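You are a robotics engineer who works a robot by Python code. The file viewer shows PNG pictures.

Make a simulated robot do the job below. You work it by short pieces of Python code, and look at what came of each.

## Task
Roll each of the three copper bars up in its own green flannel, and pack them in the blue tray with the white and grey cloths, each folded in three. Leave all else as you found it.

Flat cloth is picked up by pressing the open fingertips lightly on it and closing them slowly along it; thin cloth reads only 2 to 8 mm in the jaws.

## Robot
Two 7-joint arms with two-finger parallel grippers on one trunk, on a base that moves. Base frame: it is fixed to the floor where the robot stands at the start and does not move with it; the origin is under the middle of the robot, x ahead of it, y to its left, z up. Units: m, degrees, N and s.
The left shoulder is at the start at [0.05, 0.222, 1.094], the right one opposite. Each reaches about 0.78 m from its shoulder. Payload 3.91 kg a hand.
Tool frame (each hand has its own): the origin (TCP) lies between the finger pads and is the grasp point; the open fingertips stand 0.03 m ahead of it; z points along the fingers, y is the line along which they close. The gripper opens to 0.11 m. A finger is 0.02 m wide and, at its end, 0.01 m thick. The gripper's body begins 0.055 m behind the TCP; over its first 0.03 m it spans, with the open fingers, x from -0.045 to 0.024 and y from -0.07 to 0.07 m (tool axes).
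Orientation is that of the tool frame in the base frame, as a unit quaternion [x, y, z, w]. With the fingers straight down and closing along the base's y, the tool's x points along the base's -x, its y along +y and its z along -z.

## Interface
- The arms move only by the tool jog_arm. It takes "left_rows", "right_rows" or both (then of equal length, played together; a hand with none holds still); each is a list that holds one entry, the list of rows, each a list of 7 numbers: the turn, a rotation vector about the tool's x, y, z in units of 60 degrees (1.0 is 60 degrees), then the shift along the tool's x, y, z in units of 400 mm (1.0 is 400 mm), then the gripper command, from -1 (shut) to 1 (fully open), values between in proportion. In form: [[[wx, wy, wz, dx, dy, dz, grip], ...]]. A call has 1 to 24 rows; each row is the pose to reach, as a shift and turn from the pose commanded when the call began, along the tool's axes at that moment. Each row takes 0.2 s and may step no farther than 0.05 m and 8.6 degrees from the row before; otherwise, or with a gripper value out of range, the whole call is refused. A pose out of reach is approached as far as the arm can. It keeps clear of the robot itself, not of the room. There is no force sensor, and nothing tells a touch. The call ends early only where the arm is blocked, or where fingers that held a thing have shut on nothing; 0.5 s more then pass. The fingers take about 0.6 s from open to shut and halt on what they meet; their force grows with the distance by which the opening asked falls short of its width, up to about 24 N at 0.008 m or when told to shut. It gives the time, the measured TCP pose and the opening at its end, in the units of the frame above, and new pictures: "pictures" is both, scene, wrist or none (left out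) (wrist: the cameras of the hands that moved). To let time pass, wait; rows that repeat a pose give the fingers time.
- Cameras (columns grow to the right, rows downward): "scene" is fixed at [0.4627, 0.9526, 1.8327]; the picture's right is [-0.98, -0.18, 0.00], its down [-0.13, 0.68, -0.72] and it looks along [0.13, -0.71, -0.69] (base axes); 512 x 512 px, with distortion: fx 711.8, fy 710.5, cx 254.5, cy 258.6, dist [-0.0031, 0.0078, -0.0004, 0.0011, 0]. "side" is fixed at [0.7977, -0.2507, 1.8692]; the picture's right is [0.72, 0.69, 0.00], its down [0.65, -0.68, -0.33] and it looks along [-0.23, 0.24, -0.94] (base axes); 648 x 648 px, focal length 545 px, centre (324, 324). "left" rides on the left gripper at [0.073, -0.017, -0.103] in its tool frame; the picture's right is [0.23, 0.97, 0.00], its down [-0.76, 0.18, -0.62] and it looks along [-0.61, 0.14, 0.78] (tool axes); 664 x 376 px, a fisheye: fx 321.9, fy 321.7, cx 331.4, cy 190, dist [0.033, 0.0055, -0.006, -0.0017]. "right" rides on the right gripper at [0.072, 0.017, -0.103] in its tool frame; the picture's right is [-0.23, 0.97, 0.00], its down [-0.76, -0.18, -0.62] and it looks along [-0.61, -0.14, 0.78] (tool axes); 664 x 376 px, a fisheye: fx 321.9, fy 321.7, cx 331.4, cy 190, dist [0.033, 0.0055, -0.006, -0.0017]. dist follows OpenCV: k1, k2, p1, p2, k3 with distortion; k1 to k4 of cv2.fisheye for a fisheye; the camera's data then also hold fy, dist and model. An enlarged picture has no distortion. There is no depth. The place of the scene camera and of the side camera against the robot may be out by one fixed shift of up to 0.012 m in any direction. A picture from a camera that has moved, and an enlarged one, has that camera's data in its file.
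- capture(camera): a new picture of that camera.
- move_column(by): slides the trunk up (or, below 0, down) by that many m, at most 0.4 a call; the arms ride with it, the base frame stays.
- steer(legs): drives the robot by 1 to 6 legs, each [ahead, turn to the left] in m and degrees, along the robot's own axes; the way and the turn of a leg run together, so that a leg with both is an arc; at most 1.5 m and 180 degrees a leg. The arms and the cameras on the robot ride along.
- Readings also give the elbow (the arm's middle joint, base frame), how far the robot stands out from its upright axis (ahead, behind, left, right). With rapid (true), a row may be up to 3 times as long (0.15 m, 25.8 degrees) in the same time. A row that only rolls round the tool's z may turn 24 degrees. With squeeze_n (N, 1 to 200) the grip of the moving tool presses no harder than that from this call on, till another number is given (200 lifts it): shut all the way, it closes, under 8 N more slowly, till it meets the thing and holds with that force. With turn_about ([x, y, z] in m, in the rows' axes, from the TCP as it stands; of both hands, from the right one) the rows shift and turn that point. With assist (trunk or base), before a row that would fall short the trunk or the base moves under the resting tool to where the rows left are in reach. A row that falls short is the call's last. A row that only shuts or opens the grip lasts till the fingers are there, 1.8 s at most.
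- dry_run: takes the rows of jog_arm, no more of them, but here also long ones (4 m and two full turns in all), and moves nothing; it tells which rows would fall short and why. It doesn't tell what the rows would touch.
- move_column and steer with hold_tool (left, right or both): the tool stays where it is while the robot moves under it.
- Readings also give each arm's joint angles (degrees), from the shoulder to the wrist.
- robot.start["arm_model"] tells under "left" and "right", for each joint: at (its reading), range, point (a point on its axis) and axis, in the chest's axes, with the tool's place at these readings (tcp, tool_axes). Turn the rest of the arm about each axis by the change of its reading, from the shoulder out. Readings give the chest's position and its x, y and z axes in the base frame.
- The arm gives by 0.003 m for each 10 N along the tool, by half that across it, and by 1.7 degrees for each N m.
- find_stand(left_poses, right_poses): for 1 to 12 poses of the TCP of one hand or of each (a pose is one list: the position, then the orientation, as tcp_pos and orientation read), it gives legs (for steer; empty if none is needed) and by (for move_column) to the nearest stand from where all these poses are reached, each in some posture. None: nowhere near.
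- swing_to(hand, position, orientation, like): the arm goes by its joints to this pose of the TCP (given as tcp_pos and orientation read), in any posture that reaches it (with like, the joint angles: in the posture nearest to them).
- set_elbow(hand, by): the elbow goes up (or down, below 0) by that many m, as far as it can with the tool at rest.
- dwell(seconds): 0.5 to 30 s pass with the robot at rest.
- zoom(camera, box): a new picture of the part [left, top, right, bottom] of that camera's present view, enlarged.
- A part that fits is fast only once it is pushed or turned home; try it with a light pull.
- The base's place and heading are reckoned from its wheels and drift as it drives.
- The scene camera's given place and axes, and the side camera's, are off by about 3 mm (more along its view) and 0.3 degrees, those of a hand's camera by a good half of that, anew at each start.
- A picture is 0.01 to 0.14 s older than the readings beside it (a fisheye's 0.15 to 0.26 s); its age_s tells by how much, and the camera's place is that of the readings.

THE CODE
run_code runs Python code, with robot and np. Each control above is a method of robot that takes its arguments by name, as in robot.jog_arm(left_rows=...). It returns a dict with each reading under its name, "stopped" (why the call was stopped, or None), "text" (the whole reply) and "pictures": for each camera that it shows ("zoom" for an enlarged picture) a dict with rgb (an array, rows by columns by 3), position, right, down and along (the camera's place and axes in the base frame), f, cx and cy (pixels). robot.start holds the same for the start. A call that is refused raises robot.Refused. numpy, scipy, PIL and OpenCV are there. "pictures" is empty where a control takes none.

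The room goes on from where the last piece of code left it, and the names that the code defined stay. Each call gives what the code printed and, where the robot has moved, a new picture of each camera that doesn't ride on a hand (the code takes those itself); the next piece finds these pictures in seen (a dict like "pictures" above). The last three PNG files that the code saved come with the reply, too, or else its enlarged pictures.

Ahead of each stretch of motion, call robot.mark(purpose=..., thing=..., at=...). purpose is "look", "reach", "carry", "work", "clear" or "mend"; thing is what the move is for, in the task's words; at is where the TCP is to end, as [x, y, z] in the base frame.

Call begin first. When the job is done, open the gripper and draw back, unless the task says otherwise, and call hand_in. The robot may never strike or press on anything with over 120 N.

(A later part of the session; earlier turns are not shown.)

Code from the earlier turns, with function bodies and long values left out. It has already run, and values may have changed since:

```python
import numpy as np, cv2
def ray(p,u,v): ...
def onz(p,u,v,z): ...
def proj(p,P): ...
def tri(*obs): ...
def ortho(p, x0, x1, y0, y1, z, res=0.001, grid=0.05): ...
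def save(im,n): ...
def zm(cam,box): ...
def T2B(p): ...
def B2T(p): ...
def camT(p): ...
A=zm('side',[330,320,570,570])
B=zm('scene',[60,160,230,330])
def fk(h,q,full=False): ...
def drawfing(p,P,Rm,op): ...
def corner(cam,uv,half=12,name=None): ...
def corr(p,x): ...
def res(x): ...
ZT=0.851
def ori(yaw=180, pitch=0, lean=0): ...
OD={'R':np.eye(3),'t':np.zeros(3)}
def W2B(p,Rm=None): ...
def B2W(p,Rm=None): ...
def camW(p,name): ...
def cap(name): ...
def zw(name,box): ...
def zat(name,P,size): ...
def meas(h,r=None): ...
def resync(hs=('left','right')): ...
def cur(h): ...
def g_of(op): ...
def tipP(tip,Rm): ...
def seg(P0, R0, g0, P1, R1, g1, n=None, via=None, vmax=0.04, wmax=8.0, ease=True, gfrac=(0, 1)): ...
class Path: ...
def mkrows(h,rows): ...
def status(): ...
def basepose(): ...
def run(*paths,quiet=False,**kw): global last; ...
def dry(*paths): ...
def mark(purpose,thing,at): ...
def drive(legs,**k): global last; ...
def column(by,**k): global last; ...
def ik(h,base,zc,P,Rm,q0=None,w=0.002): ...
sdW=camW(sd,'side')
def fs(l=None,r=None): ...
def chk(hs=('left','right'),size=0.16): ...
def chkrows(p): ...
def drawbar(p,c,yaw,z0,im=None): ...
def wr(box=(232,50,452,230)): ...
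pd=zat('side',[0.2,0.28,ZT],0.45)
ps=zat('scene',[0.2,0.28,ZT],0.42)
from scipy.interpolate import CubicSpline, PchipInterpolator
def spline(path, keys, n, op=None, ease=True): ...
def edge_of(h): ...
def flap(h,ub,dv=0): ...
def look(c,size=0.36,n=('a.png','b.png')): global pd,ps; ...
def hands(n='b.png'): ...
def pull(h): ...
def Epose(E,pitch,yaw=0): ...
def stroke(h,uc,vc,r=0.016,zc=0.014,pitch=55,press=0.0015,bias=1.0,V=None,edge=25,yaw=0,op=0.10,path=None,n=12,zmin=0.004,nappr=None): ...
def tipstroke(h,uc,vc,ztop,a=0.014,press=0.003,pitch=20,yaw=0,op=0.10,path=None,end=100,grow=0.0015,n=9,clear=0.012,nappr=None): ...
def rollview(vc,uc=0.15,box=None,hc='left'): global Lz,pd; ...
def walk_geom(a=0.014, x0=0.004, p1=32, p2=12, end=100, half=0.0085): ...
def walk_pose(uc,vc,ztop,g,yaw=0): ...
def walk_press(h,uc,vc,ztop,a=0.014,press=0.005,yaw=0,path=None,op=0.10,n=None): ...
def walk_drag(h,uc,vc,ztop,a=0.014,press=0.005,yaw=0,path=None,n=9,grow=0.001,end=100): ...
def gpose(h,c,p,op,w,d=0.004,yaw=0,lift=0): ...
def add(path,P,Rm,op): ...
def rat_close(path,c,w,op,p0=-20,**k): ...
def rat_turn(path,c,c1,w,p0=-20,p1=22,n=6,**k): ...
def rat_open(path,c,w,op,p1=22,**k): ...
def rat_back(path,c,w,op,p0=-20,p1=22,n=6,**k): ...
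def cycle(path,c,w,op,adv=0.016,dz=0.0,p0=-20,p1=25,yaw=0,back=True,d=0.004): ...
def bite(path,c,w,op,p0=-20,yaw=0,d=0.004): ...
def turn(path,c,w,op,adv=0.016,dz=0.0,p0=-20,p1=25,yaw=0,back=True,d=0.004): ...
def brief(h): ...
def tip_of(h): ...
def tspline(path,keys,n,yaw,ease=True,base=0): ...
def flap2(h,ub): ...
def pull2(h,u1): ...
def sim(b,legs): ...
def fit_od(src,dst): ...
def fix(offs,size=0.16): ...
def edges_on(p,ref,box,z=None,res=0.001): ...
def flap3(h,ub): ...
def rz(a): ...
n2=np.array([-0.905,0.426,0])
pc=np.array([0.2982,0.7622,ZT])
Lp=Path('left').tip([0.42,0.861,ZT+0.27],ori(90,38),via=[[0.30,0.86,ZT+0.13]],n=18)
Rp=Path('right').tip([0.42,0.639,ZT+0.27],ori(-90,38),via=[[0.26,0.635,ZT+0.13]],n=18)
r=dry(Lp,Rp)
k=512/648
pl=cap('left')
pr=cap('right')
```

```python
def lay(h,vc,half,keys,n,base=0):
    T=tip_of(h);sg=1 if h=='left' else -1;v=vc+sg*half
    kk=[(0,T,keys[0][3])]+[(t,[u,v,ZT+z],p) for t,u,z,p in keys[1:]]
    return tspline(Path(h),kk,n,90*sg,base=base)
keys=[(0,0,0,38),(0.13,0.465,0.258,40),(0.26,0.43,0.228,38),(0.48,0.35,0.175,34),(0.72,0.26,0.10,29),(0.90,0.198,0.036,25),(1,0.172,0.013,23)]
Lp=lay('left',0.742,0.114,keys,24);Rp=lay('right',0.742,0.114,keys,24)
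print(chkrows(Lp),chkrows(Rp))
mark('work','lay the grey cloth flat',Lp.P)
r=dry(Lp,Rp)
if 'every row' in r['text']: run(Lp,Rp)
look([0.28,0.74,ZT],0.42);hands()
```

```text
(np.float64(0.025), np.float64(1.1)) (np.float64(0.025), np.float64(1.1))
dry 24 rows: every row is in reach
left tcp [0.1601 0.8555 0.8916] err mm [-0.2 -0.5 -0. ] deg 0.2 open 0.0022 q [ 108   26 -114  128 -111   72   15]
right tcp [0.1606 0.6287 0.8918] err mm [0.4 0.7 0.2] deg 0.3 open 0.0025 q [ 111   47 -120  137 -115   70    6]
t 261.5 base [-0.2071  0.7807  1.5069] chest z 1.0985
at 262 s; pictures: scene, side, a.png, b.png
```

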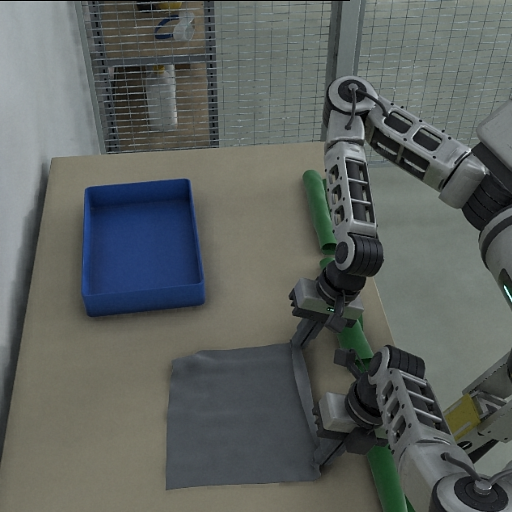

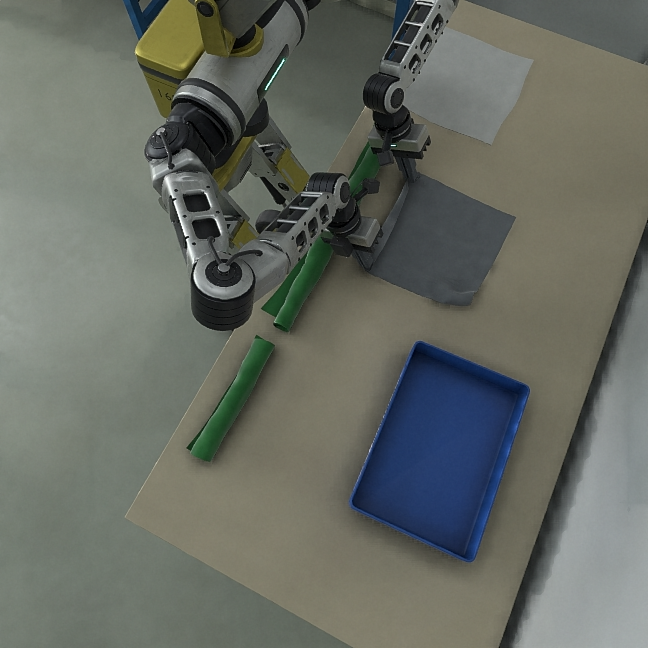

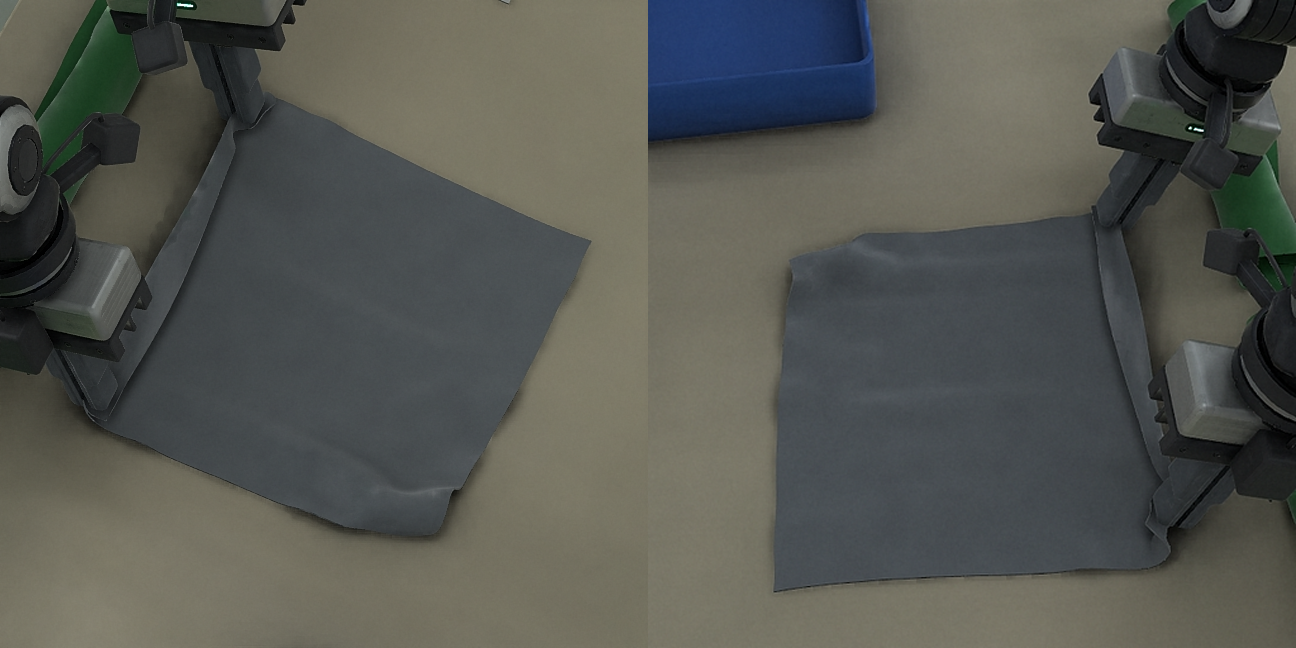

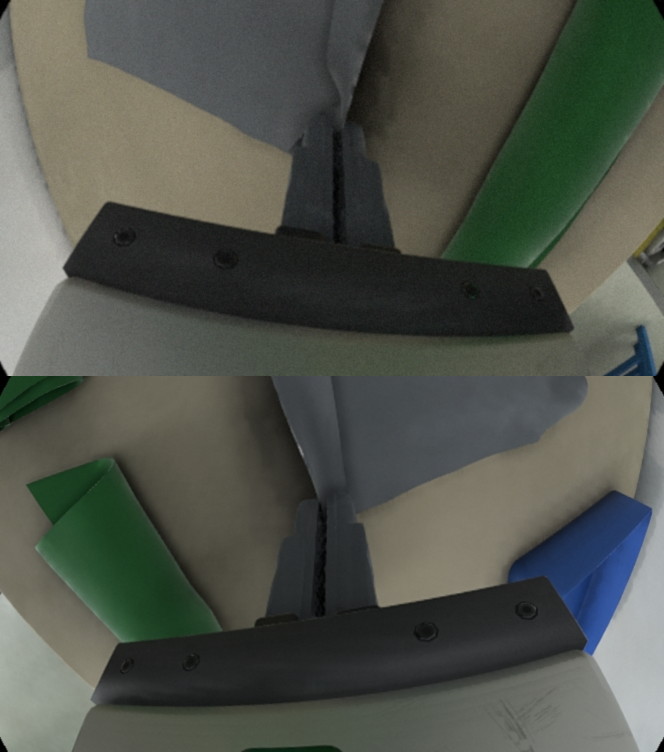

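```python
mark('clear','grey cloth',[0.2,0.88,0.99])
Lp=Path('left').by([0,0,0.002],op=0.022,n=2).by([-0.028,0,0.004],Rm=ori(90,16),n=4).to([0.19,0.90,0.99],ori(120,0),op=0.04,via=[[0.13,0.856,0.97]],n=8)
Rp=Path('right').by([0,0,0.002],op=0.022,n=2).by([-0.028,0,0.004],Rm=ori(-90,16),n=4).to([0.30,0.66,0.99],ori(-60,0),op=0.04,via=[[0.14,0.628,0.98]],n=8)
print(chkrows(Lp),chkrows(Rp))
r=dry(Lp,Rp)
if 'every row' in r['text']: run(Lp,Rp)
mark('reach','white cloth',[0.02,1.13,0.99])
drive([[0,41]])
look([0.28,0.74,ZT],0.42);save(chk(),'b.png')
```

```text
(np.float64(0.02), np.float64(5.3)) (np.float64(0.033), np.float64(5.3))
dry 14 rows: every row is in reach
left tcp [0.1897 0.9006 0.9902] err mm [-0.3  0.6  0.2] deg 0.2 open 0.0403 q [ 114   34 -103  107  -71   85    8]
right tcp [0.2995 0.6597 0.9901] err mm [-0.5 -0.3  0.1] deg 0.3 open 0.0403 q [ 111   27 -106   80  -71   87  -69]
t 265.2 base [-0.2072  0.7806  1.5069] chest z 1.0977
stopped None
left tcp [0.0128 1.1332 0.9899] err mm [0. 0. 0.] deg 0.0 open 0.0403 q [ 114   34 -103  107  -71   85    8]
right tcp [0.2535 1.0238 0.99  ] err mm [0. 0. 0.] deg 0.0 open 0.0403 q [ 111   27 -106   80  -71   87  -69]
t 267.6 base [-0.2077  0.7819 42.3069] chest z 1.0977
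at 268 s; pictures: scene, side, a.png, b.png
```

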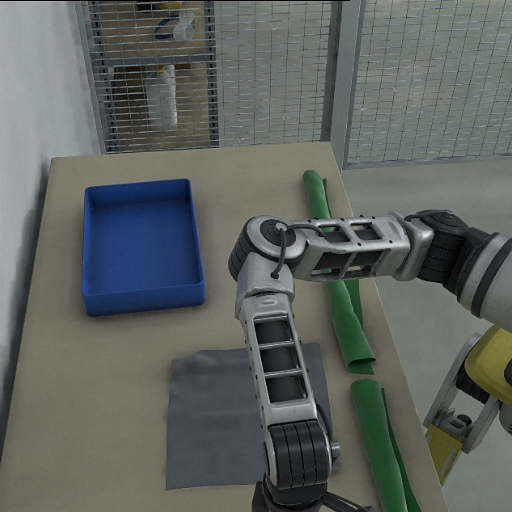

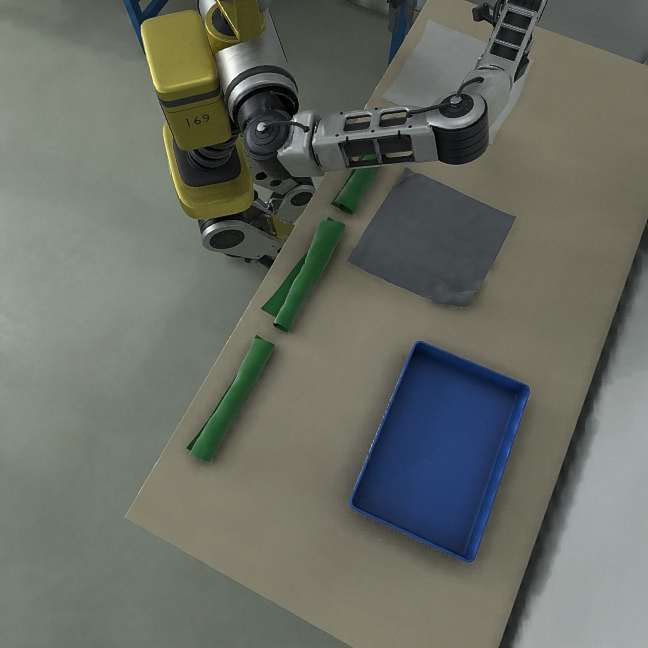

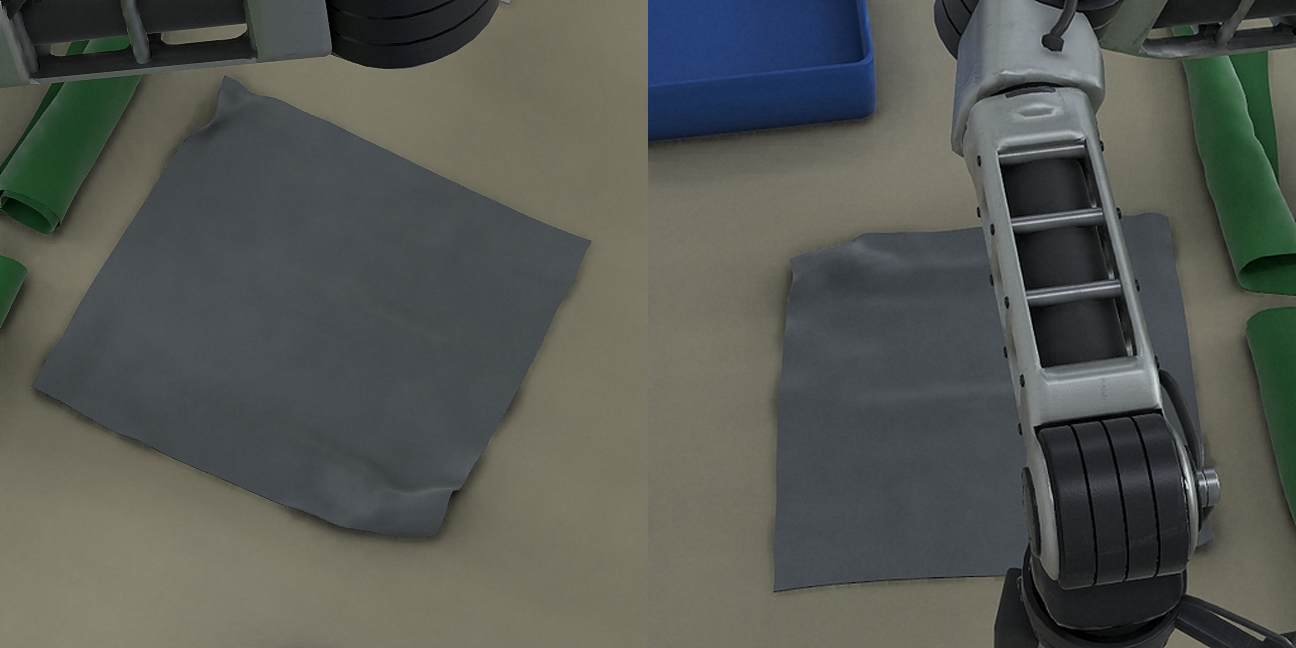

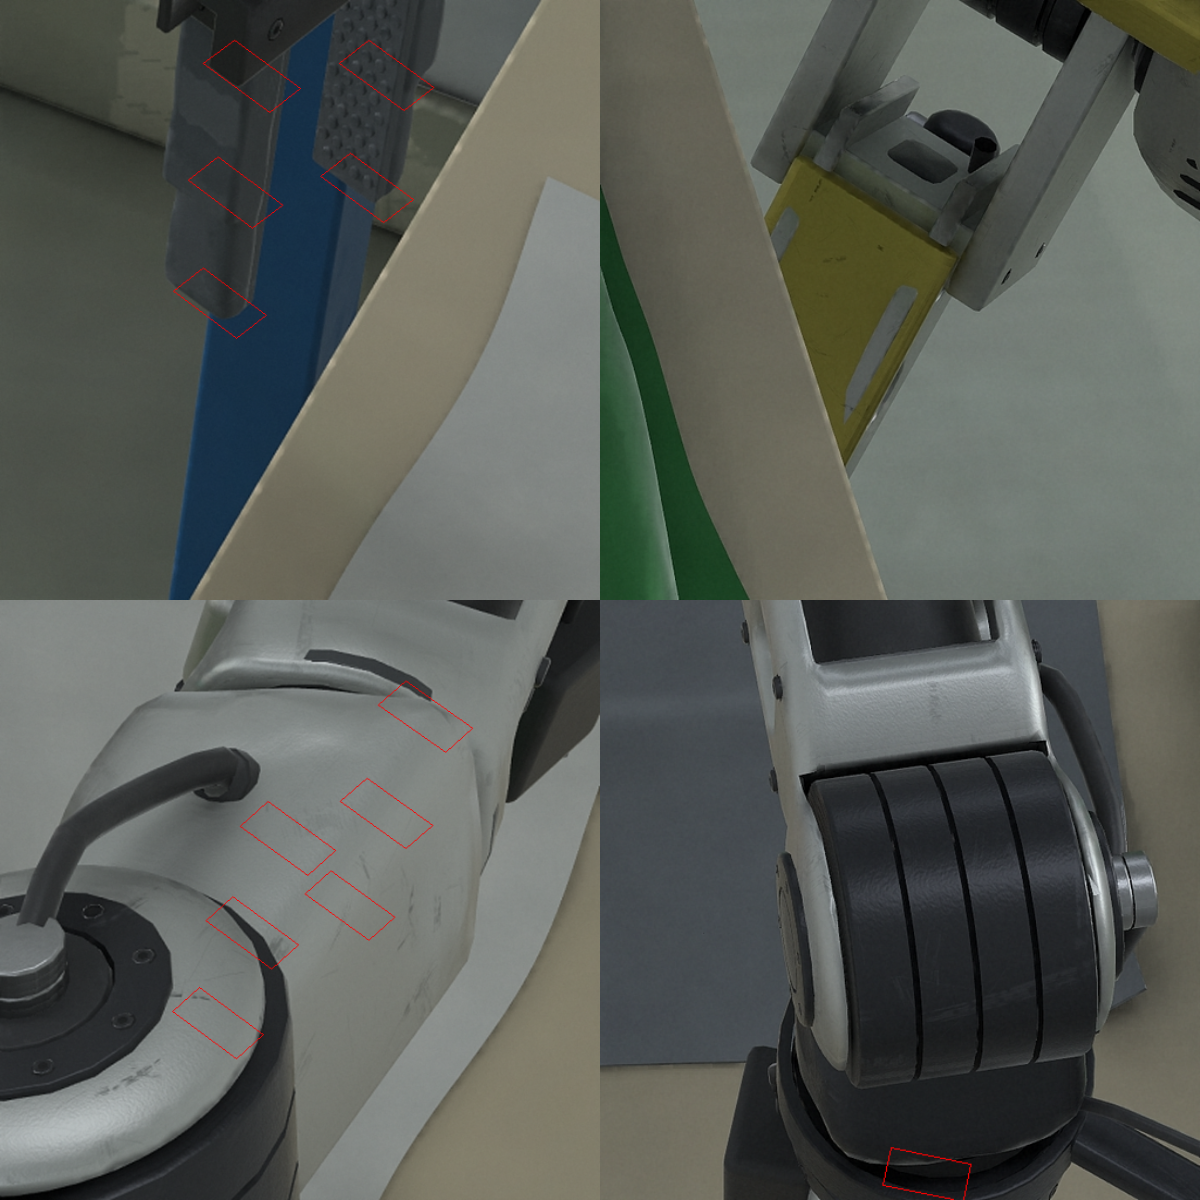

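```python
fix([('left','side',-9,-14)])
pl=cap('left');pr=cap('right')
bx=(-0.03,0.36,0.95,1.35)
save(np.hstack([edges_on(pl,sdW,bx,res=0.0007),edges_on(pr,sdW,bx,res=0.0007)]),'a.png')
hands()
```

```text
dth 0.0 shift [[-0.0035  0.0029]] resid [[0. 0.]]
at 268 s; pictures: a.png, b.png
```

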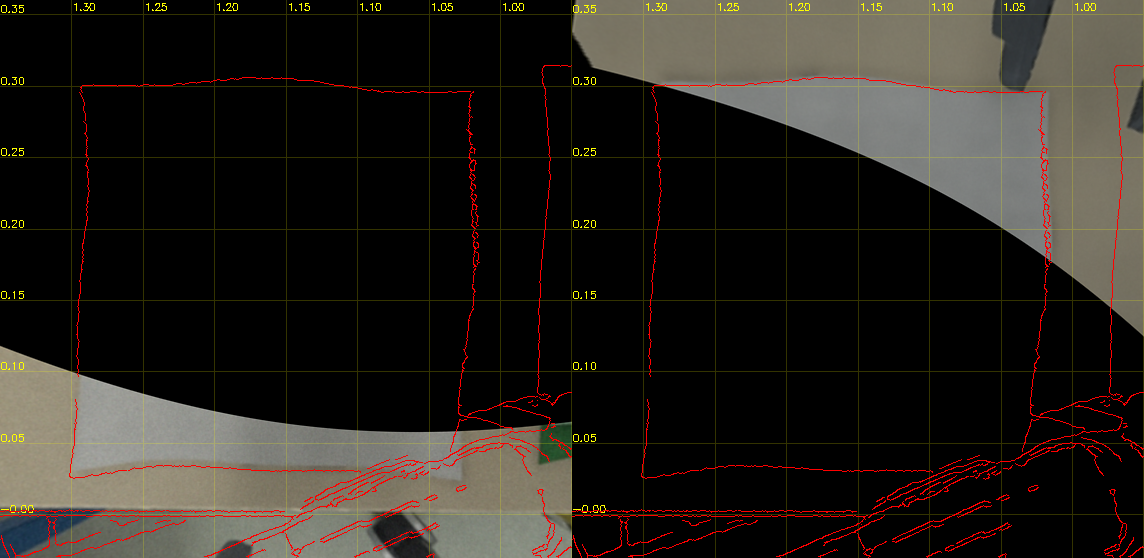

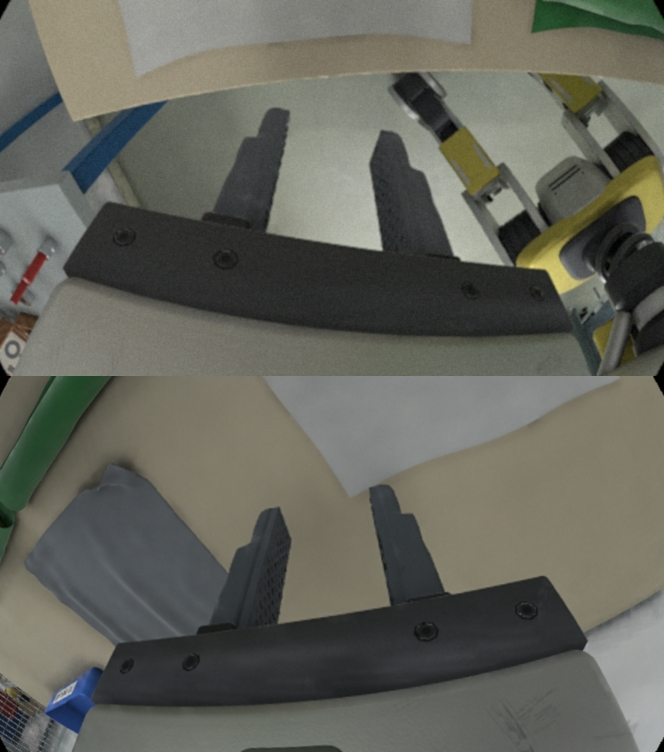

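```python
OD['t']=OD['t']+[0,0.002,0]
mark('reach','white cloth',[0.05,1.1145,ZT+0.03])
Lp=Path('left').tip([0.05,1.1145,ZT+0.015],ori(178.5),op=0.04,via=[[0.05,1.1145,0.97]],n=9).tip([0.05,1.1145,ZT-0.0012],n=4).hold(1)
Rp=Path('right').tip([0.279,1.1085,ZT+0.015],ori(-1.5),op=0.04,via=[[0.279,1.1085,0.98]],n=9).tip([0.279,1.1085,ZT-0.0012],n=4).hold(1)
print(chkrows(Lp),chkrows(Rp))
r=dry(Lp,Rp)
if 'every row' in r['text']:
    run(Lp,Rp)
    save(wr((200,30,460,230)),'a.png')
    mark('work','fold the white cloth in three',[0.05,1.1145,ZT+0.03])
    run(Path('left').to(op=0.004,n=8,ease=False).to(op=0,n=1).hold(1),Path('right').to(op=0.004,n=8,ease=False).to(op=0,n=1).hold(1))
    save(wr((200,30,460,230)),'b.png')
```

```text
(np.float64(0.016), np.float64(2.4)) (np.float64(0.02), np.float64(2.4))
dry 14 rows: every row is in reach
left tcp [0.0499 1.1151 0.8817] err mm [-0.1  0.6  1.9] deg 0.2 open 0.0403 q [ 103   24 -110  102  -81   73   30]
right tcp [0.2789 1.1093 0.8821] err mm [-0.1  0.8  2.3] deg 0.1 open 0.0403 q [  94    9 -107   49  -76   81  -98]
t 270.7 base [-0.2112  0.7869 42.3069] chest z 1.0979
left tcp [0.0499 1.1146 0.8818] err mm [-0.1  0.1  2. ] deg 0.3 open 0.0025 q [ 103   24 -110  102  -82   73   31]
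right tcp [0.2782 1.1091 0.8821] err mm [-0.8  0.6  2.3] deg 0.2 open 0.0025 q [  94   10 -107   50  -76   81  -98]
t 274.7 base [-0.2112  0.7869 42.3069] chest z 1.0977
at 275 s; pictures: scene, side, a.png, b.png
```

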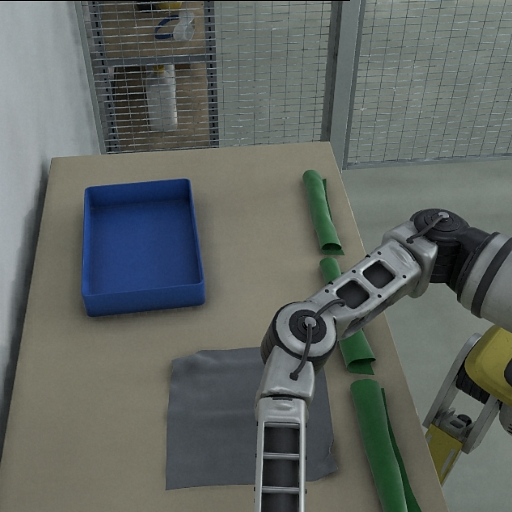

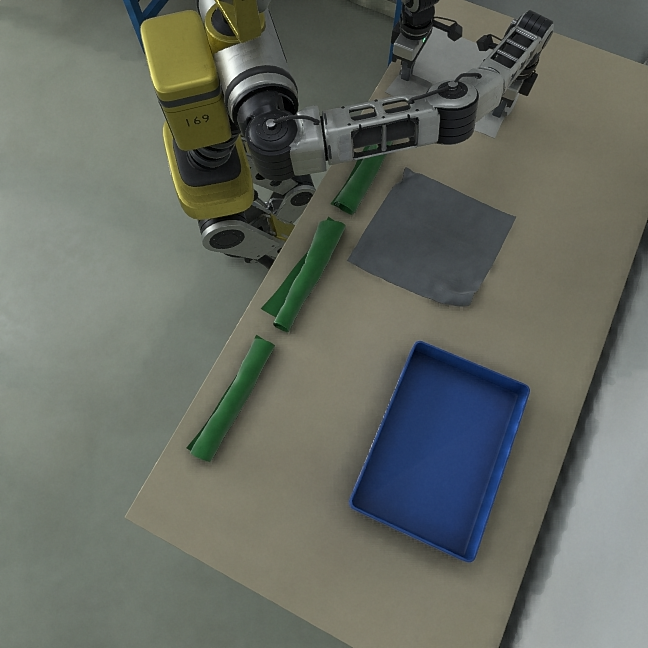

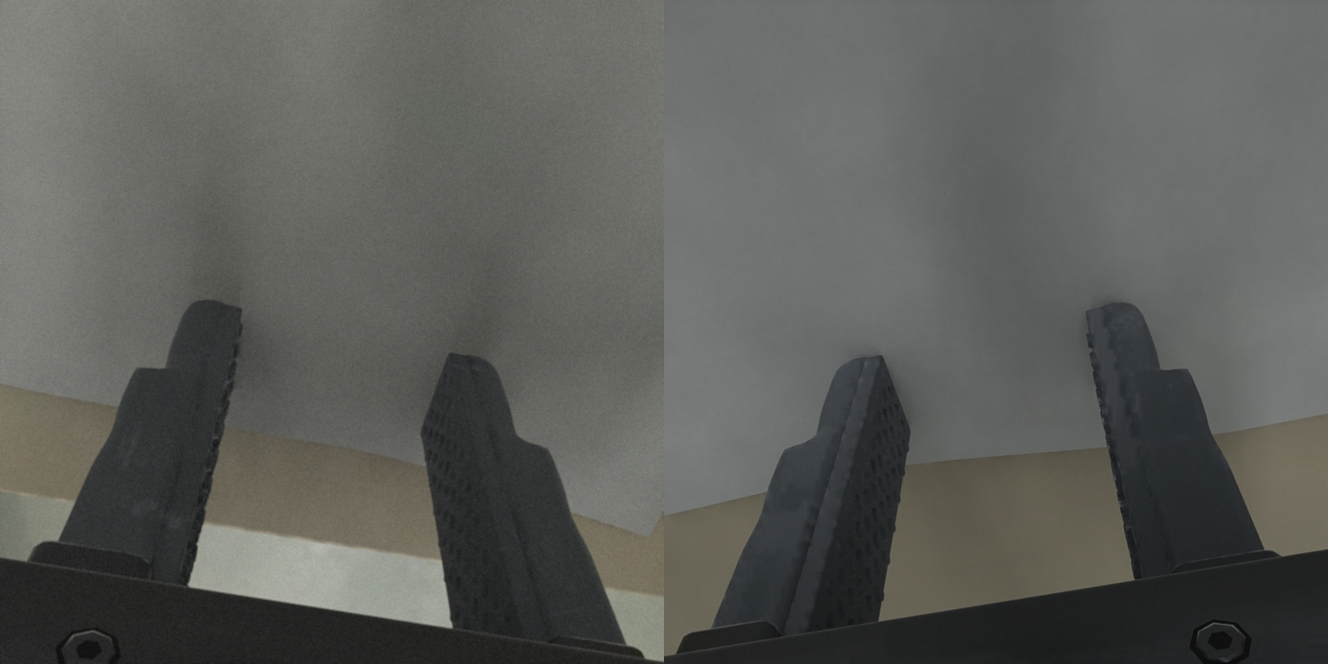

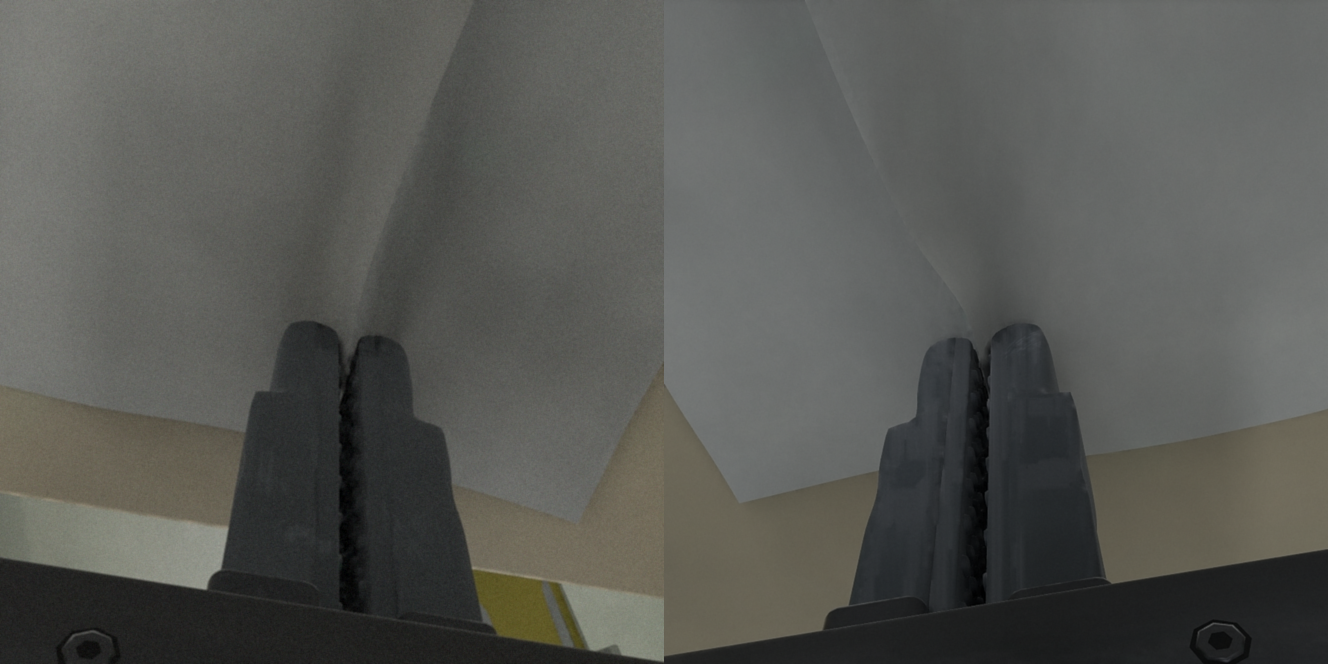

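```python
def pair_state():
    a,b=tip_of('left'),tip_of('right');d=a-b;psi=np.degrees(np.arctan2(-d[0],d[1]));c=(a+b)/2
    z=cur('left')[1][:,2];f=np.array([np.cos(np.radians(psi)),np.sin(np.radians(psi)),0])
    return np.r_[c,psi,np.degrees(np.arctan2(z@f,-z[2])),np.linalg.norm(d)/2]
def pair(keys,n,ease=True,paths=None,lin=False):
    # keys: (t,[u,v,z,psi,pitch,half]); starts from the present state
    Lp,Rp=paths or (Path('left'),Path('right'))
    t=np.array([k[0] for k in keys]);V=np.array([k[1] for k in keys],float)
    f=(lambda x:np.array([np.interp(x,t,V[:,j]) for j in range(6)])) if lin else PchipInterpolator(t,V)
    for i in range(1,n+1):
        x=i/n
        if ease: x=x*x/(2*.15*.85) if x<.15 else (1-(1-x)**2/(2*.15*.85) if x>.85 else (x-.075)/.85)
        v=f(x);l=rz(v[3])@np.array([0,1.,0])
        for p,sg in((Lp,1),(Rp,-1)):
            Rm=rz(v[3])@ori(90*sg,v[4]);P=tipP(v[:3]+sg*v[5]*l,Rm);p.rows.append((P,Rm,p.g));p.P,p.R=P,Rm
    return Lp,Rp
S=pair_state();print(S)
Lp,Rp=pair([(0,S),(0.5,[0.165,1.125,ZT+0.13,80,10,S[5]]),(1,[0.159,1.123,ZT+0.255,42.3,30,S[5]])],18)
print(chkrows(Lp),chkrows(Rp))
mark('carry','white cloth to the tray',Lp.P)
r=dry(Lp,Rp)
if 'every row' in r['text']: run(Lp,Rp)
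look([0.16,1.12,ZT+.17],0.42);hands()
for base in([-0.14,0.48,0],[-0.14,0.53,0],[-0.145,0.55,-5]):
    print(base)
    for nm,h,tp,Rm in[('turnL','left',[0.535,0.471,ZT+.09],ori(90,33)),('turnR','right',[0.545,0.242,ZT+.09],ori(-90,33)),('finL','left',[0.465,0.468,ZT+.012],ori(90,15)),('finR','right',[0.475,0.24,ZT+.012],ori(-90,15)),('nearL','left',[0.365,0.463,ZT+.012],ori(90,0)),('greyL','left',[0.225,0.855,ZT],ori(90)),('greyR','right',[0.225,0.625,ZT],ori(-90)),('A','right',[0.072,0.264,ZT+.01],ori(-90,-20)),('B','right',[0.08,0.552,ZT+.01],ori(-90,-20)),('C','left',[0.08,0.844,ZT+.01],ori(90,-20)),('Cput','left',[0.44,0.352,ZT+.02],ori(90,25))]:
        print('  ',nm,*ik(h,base,1.097,tipP(tp,Rm),Rm)[:3])
```

```text
[ 0.1645  1.1115  0.8498 88.4991  0.      0.1145]
(np.float64(0.019), np.float64(6.8)) (np.float64(0.021), np.float64(6.8))
dry 18 rows: every row is in reach
left tcp [0.0704 1.1979 1.1322] err mm [-0.5  0.2  0.2] deg 0.1 open 0.0025 q [126  33 -97  99 -86  85 -24]
right tcp [0.2251 1.029  1.1317] err mm [ 0.1  0.8 -0.3] deg 0.3 open 0.0022 q [ 131   32 -104   99  -82   81  -25]
t 278.8 base [-0.2112  0.7869 42.3069] chest z 1.0975
[-0.14, 0.48, 0]
   turnL [  95   -3  -95   45 -109   69  -38] 0.0 0.0
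   turnR [  90   33  -84   65 -110   67  -56] 0.0 0.0
   finL [  89   -2  -93   48 -100   77  -39] 0.0 0.0
   finR [  85   35  -86   68 -102   77  -57] 0.0 0.0
   nearL [ 88   4 -90  65 -91  89 -29] 0.0 0.0
   greyL [ 70  81 -73 114 -94  88 -57] 0.0 0.0
   greyR [ 88 -12 -93  77 -92  87  -2] 0.0 0.0
   A [ 72  66 -78 140 -79  98 -15] 0.0 0.0
   B [ 81   2 -88 106 -79  89  14] 0.0 0.0
   C [ 66  93 -73 130 -82 100 -53] 0.0 0.0
   Cput [  90  -18  -98   42 -106   73  -25] 0.0 0.0
[-0.14, 0.53, 0]
   turnL [  95  -16  -97   27 -104   67  -43] 0.0 0.0
   turnR [  89   38  -83   63 -108   66  -63] 0.0 0.0
   finL [ 89 -14 -94  32 -98  77 -42] 0.0 0.0
   finR [  85   40  -85   66 -101   77  -63] 0.0 0.0
   nearL [ 89  -6 -91  54 -90  89 -30] 0.0 0.0
   greyL [ 72  76 -75 119 -95  90 -47] 0.0 0.0
   greyR [ 87  -2 -92  88 -93  88   0] 0.0 0.0
   A [ 69  77 -76 139 -80  99 -28] 0.0 0.0
   B [ 81  12 -88 115 -79  89  14] 0.0 0.0
   C [ 68  86 -74 134 -80 100 -40] 0.0 0.0
   Cput [  86  -21  -90   41 -116   74  -24] 24.2 2.8
[-0.145, 0.55, -5]
   turnL [  95  -10  -97   32 -106   68  -38] 0.0 0.0
   turnR [  91   28  -85   50 -103   63  -71] 0.0 0.0
   finL [ 89  -9 -94  36 -99  77 -38] 0.0 0.0
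   finR [ 86  31 -87  54 -98  75 -71] 0.0 0.0
   nearL [ 89  -2 -91  56 -91  89 -27] 0.0 0.0
   greyL [ 70  81 -74 123 -95  89 -43] 0.0 0.0
   greyR [ 87  -4 -92  86 -92  88  -4] 0.0 0.0
   A [ 72  72 -77 133 -80 102 -33] 0.0 0.0
   B [ 81  10 -88 114 -78  91   8] 0.0 0.0
   C [ 66  90 -74 138 -79  97 -36] 0.0 0.0
   Cput [  86  -21  -90   36 -116   75  -25] 18.2 2.1
at 279 s; pictures: scene, side, a.png, b.png
```

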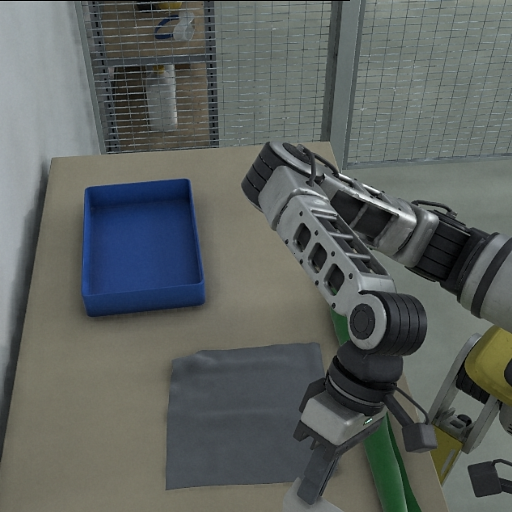

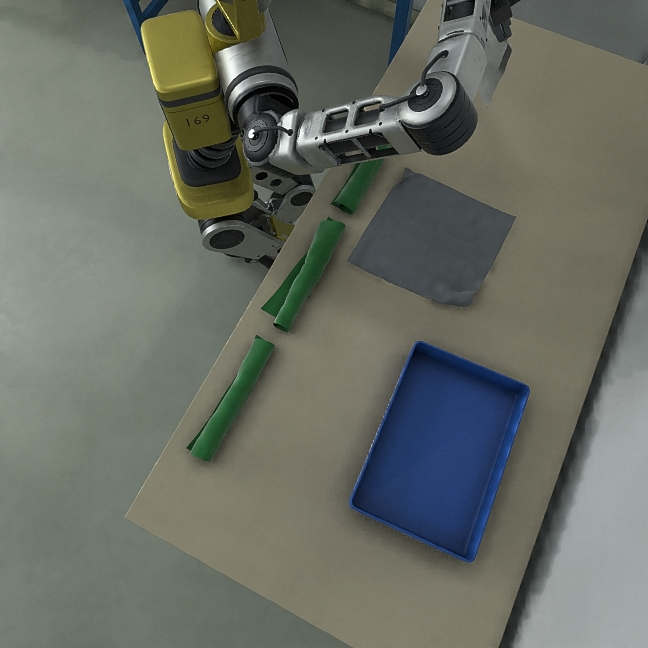

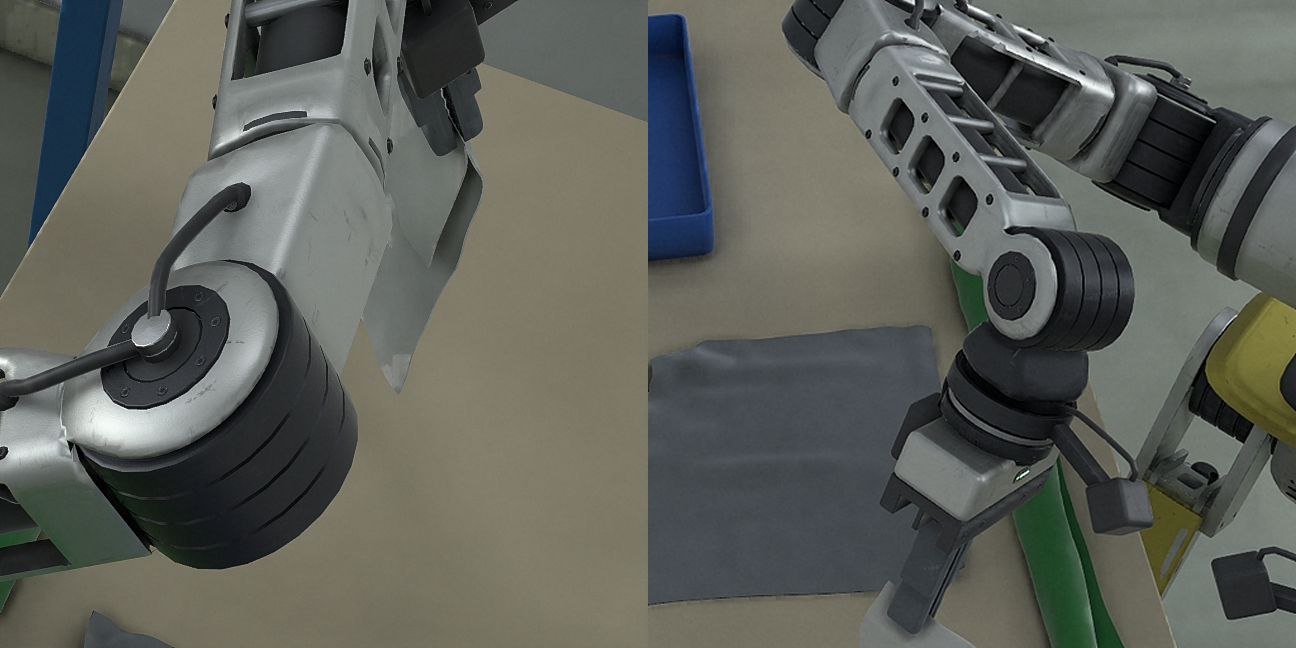

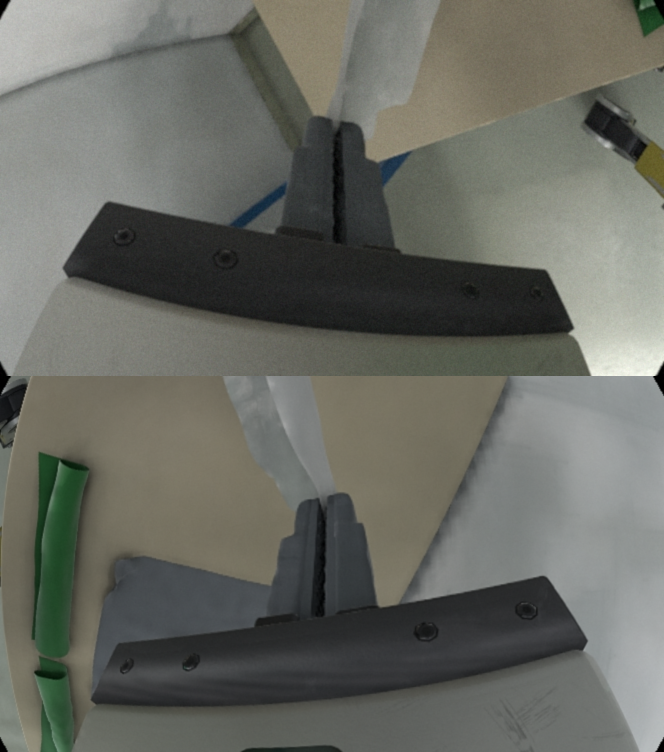

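```python
legs=[[-0.345,20],[0,-70],[0.277,6]]
sim(basepose(),legs)
mark('carry','white cloth to the tray',[0.34,0.59,1.13])
drive(legs)
save(chk(),'a.png')
look([0.36,0.48,ZT+.15],0.42,n=('b.png',))
```

```text
[-0.4211  0.5153 62.3069]
   [-0.4211  0.5153 -7.6931]
   [-0.1451  0.4926 -1.6931]
stopped None
left tcp [0.3452 0.6244 1.1322] err mm [0. 0. 0.] deg 0.0 open 0.0022 q [126  33 -97  99 -86  85 -24]
right tcp [0.3496 0.3957 1.1319] err mm [0. 0. 0.] deg 0.0 open 0.0022 q [ 131   32 -104   99  -82   81  -25]
t 286.5 base [-0.1439  0.501   1.2069] chest z 1.0975
at 287 s; pictures: scene, side, a.png, b.png
```

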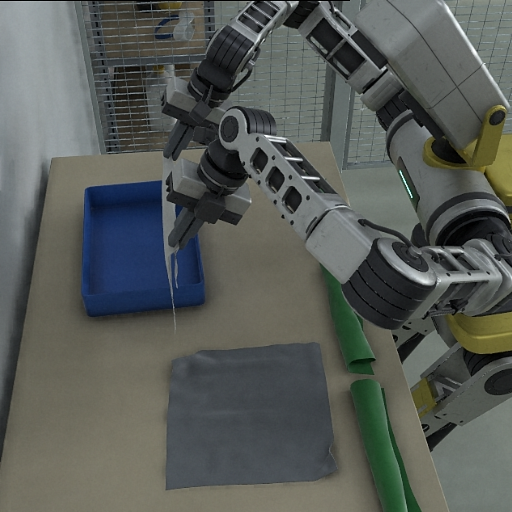

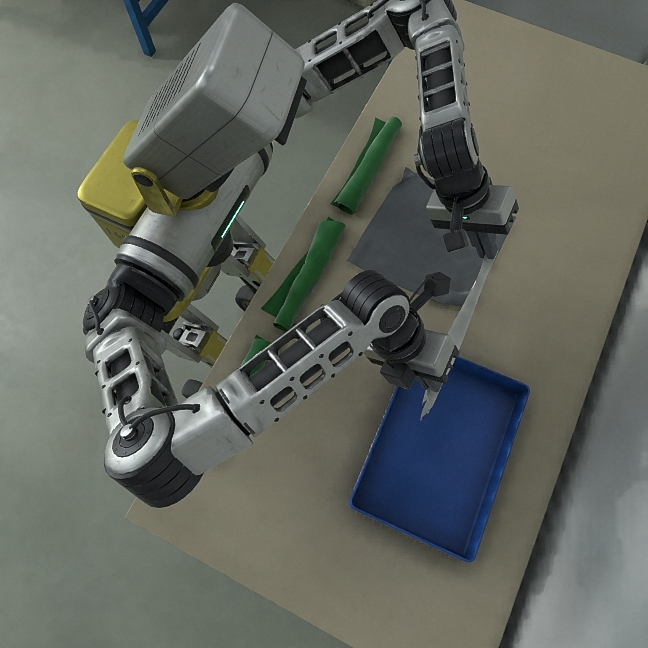

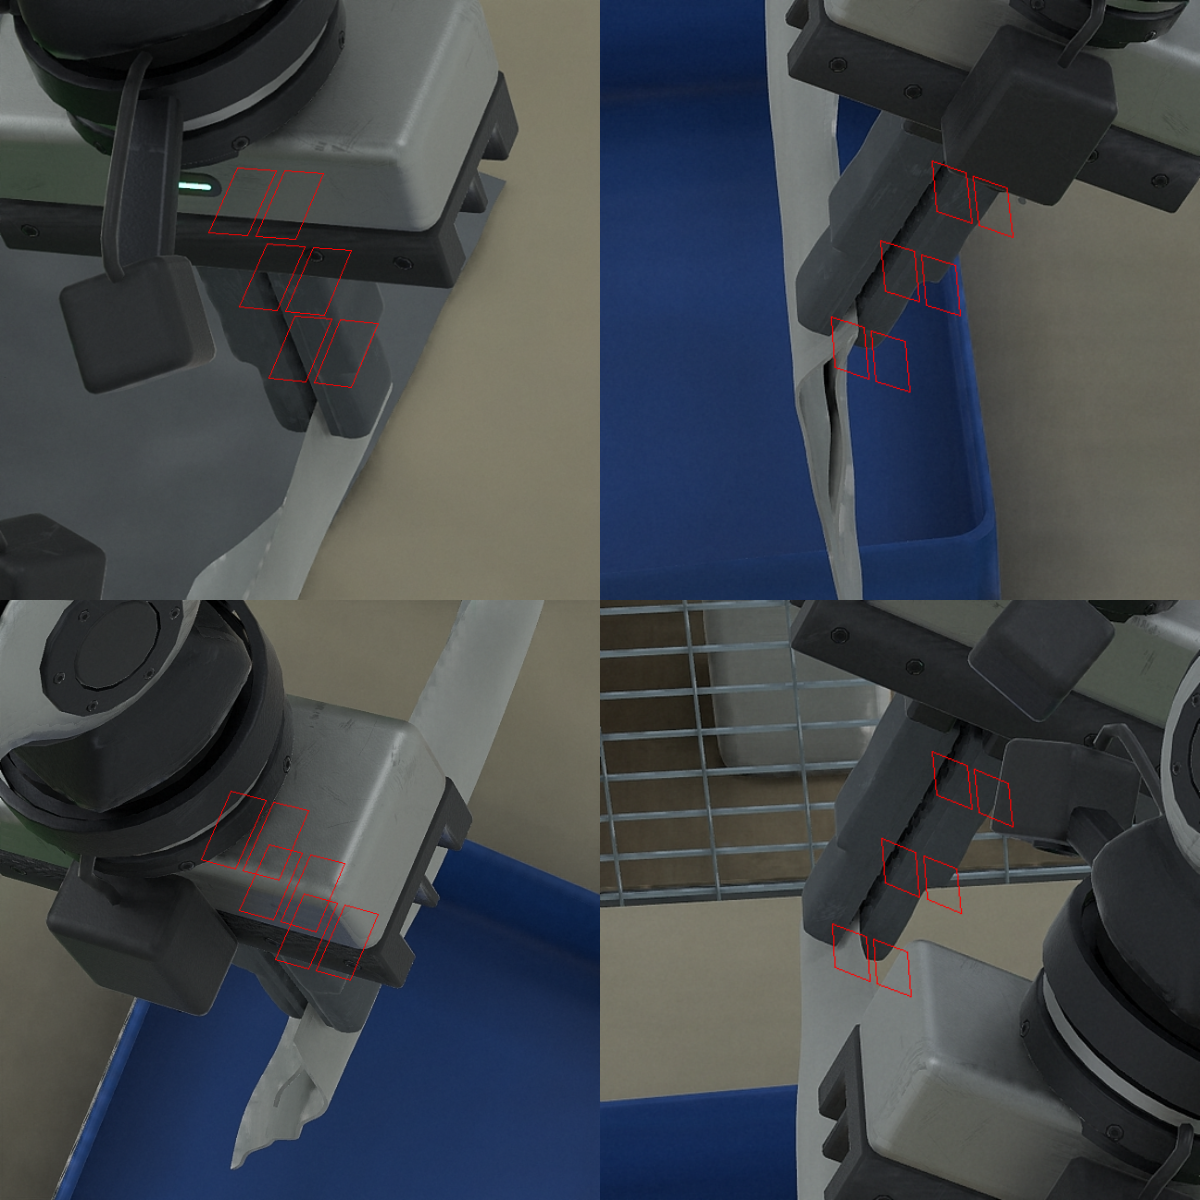

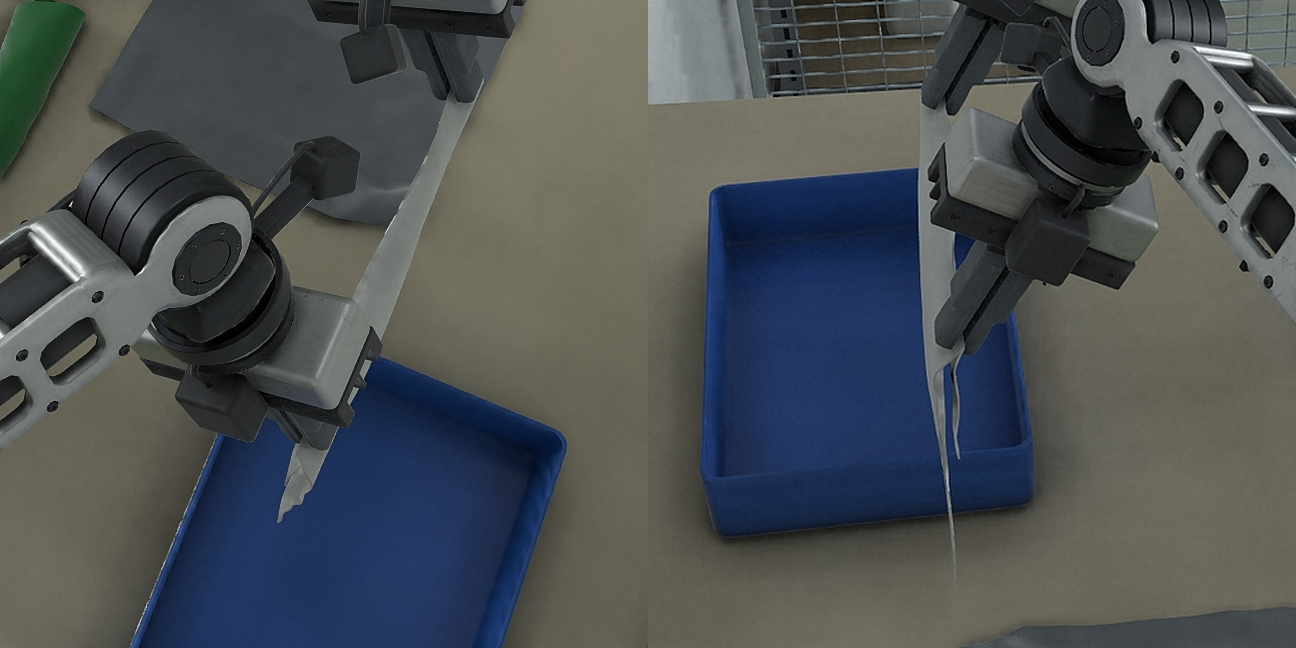

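```python
fix([('left','side',8,53),('left','scene',-33,-42),('right','side',6,56),('right','scene',-30,-36)])
save(chk(),'a.png')
AW=camW(A,'side');BW=camW(B,'scene')
rim=[tri((AW,*a),(BW,*b))[0] for a,b in [((240,56),(436,364)),((529,175),(68,408)),((383,626),(77,82)),((63,482),(388,57))]];print(np.array(rim))
save(cv2.convertScaleAbs(np.hstack([ortho(AW,0.3,0.6,0.16,0.54,0.914,res=0.0006,grid=0.02),ortho(BW,0.3,0.6,0.16,0.54,0.914,res=0.0006,grid=0.02)]),alpha=1.6),'b.png')
save(cv2.convertScaleAbs(np.hstack([ortho(AW,0.3,0.6,0.16,0.54,0.854,res=0.0006,grid=0.02),ortho(BW,0.3,0.6,0.16,0.54,0.854,res=0.0006,grid=0.02)]),alpha=2.0),'c.png')
status()
```

```text
dth -0.0772381453995807 shift [[ 0.0073 -0.0133]
 [ 0.0083 -0.0176]
 [ 0.0074 -0.0134]
 [ 0.0076 -0.0172]] resid [[-0.0005  0.0021]
 [ 0.0005 -0.0022]
 [-0.0001  0.002 ]
 [ 0.0001 -0.0019]]
[[0.3282 0.5015 0.9137]
 [0.5431 0.5122 0.9105]
 [0.5565 0.2002 0.9118]
 [0.3416 0.1883 0.9077]]
left tcp [0.353  0.6091 1.1322] err mm [0. 0. 0.] deg 0.0 open 0.0022 q [126  33 -97  99 -86  85 -24]
right tcp [0.3571 0.3803 1.1319] err mm [0. 0. 0.] deg 0.0 open 0.0022 q [ 131   32 -104   99  -82   81  -25]
t 286.5 base [-0.1363  0.4863  1.1297] chest z 1.0975
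at 289 s; pictures: a.png, b.png, c.png
```

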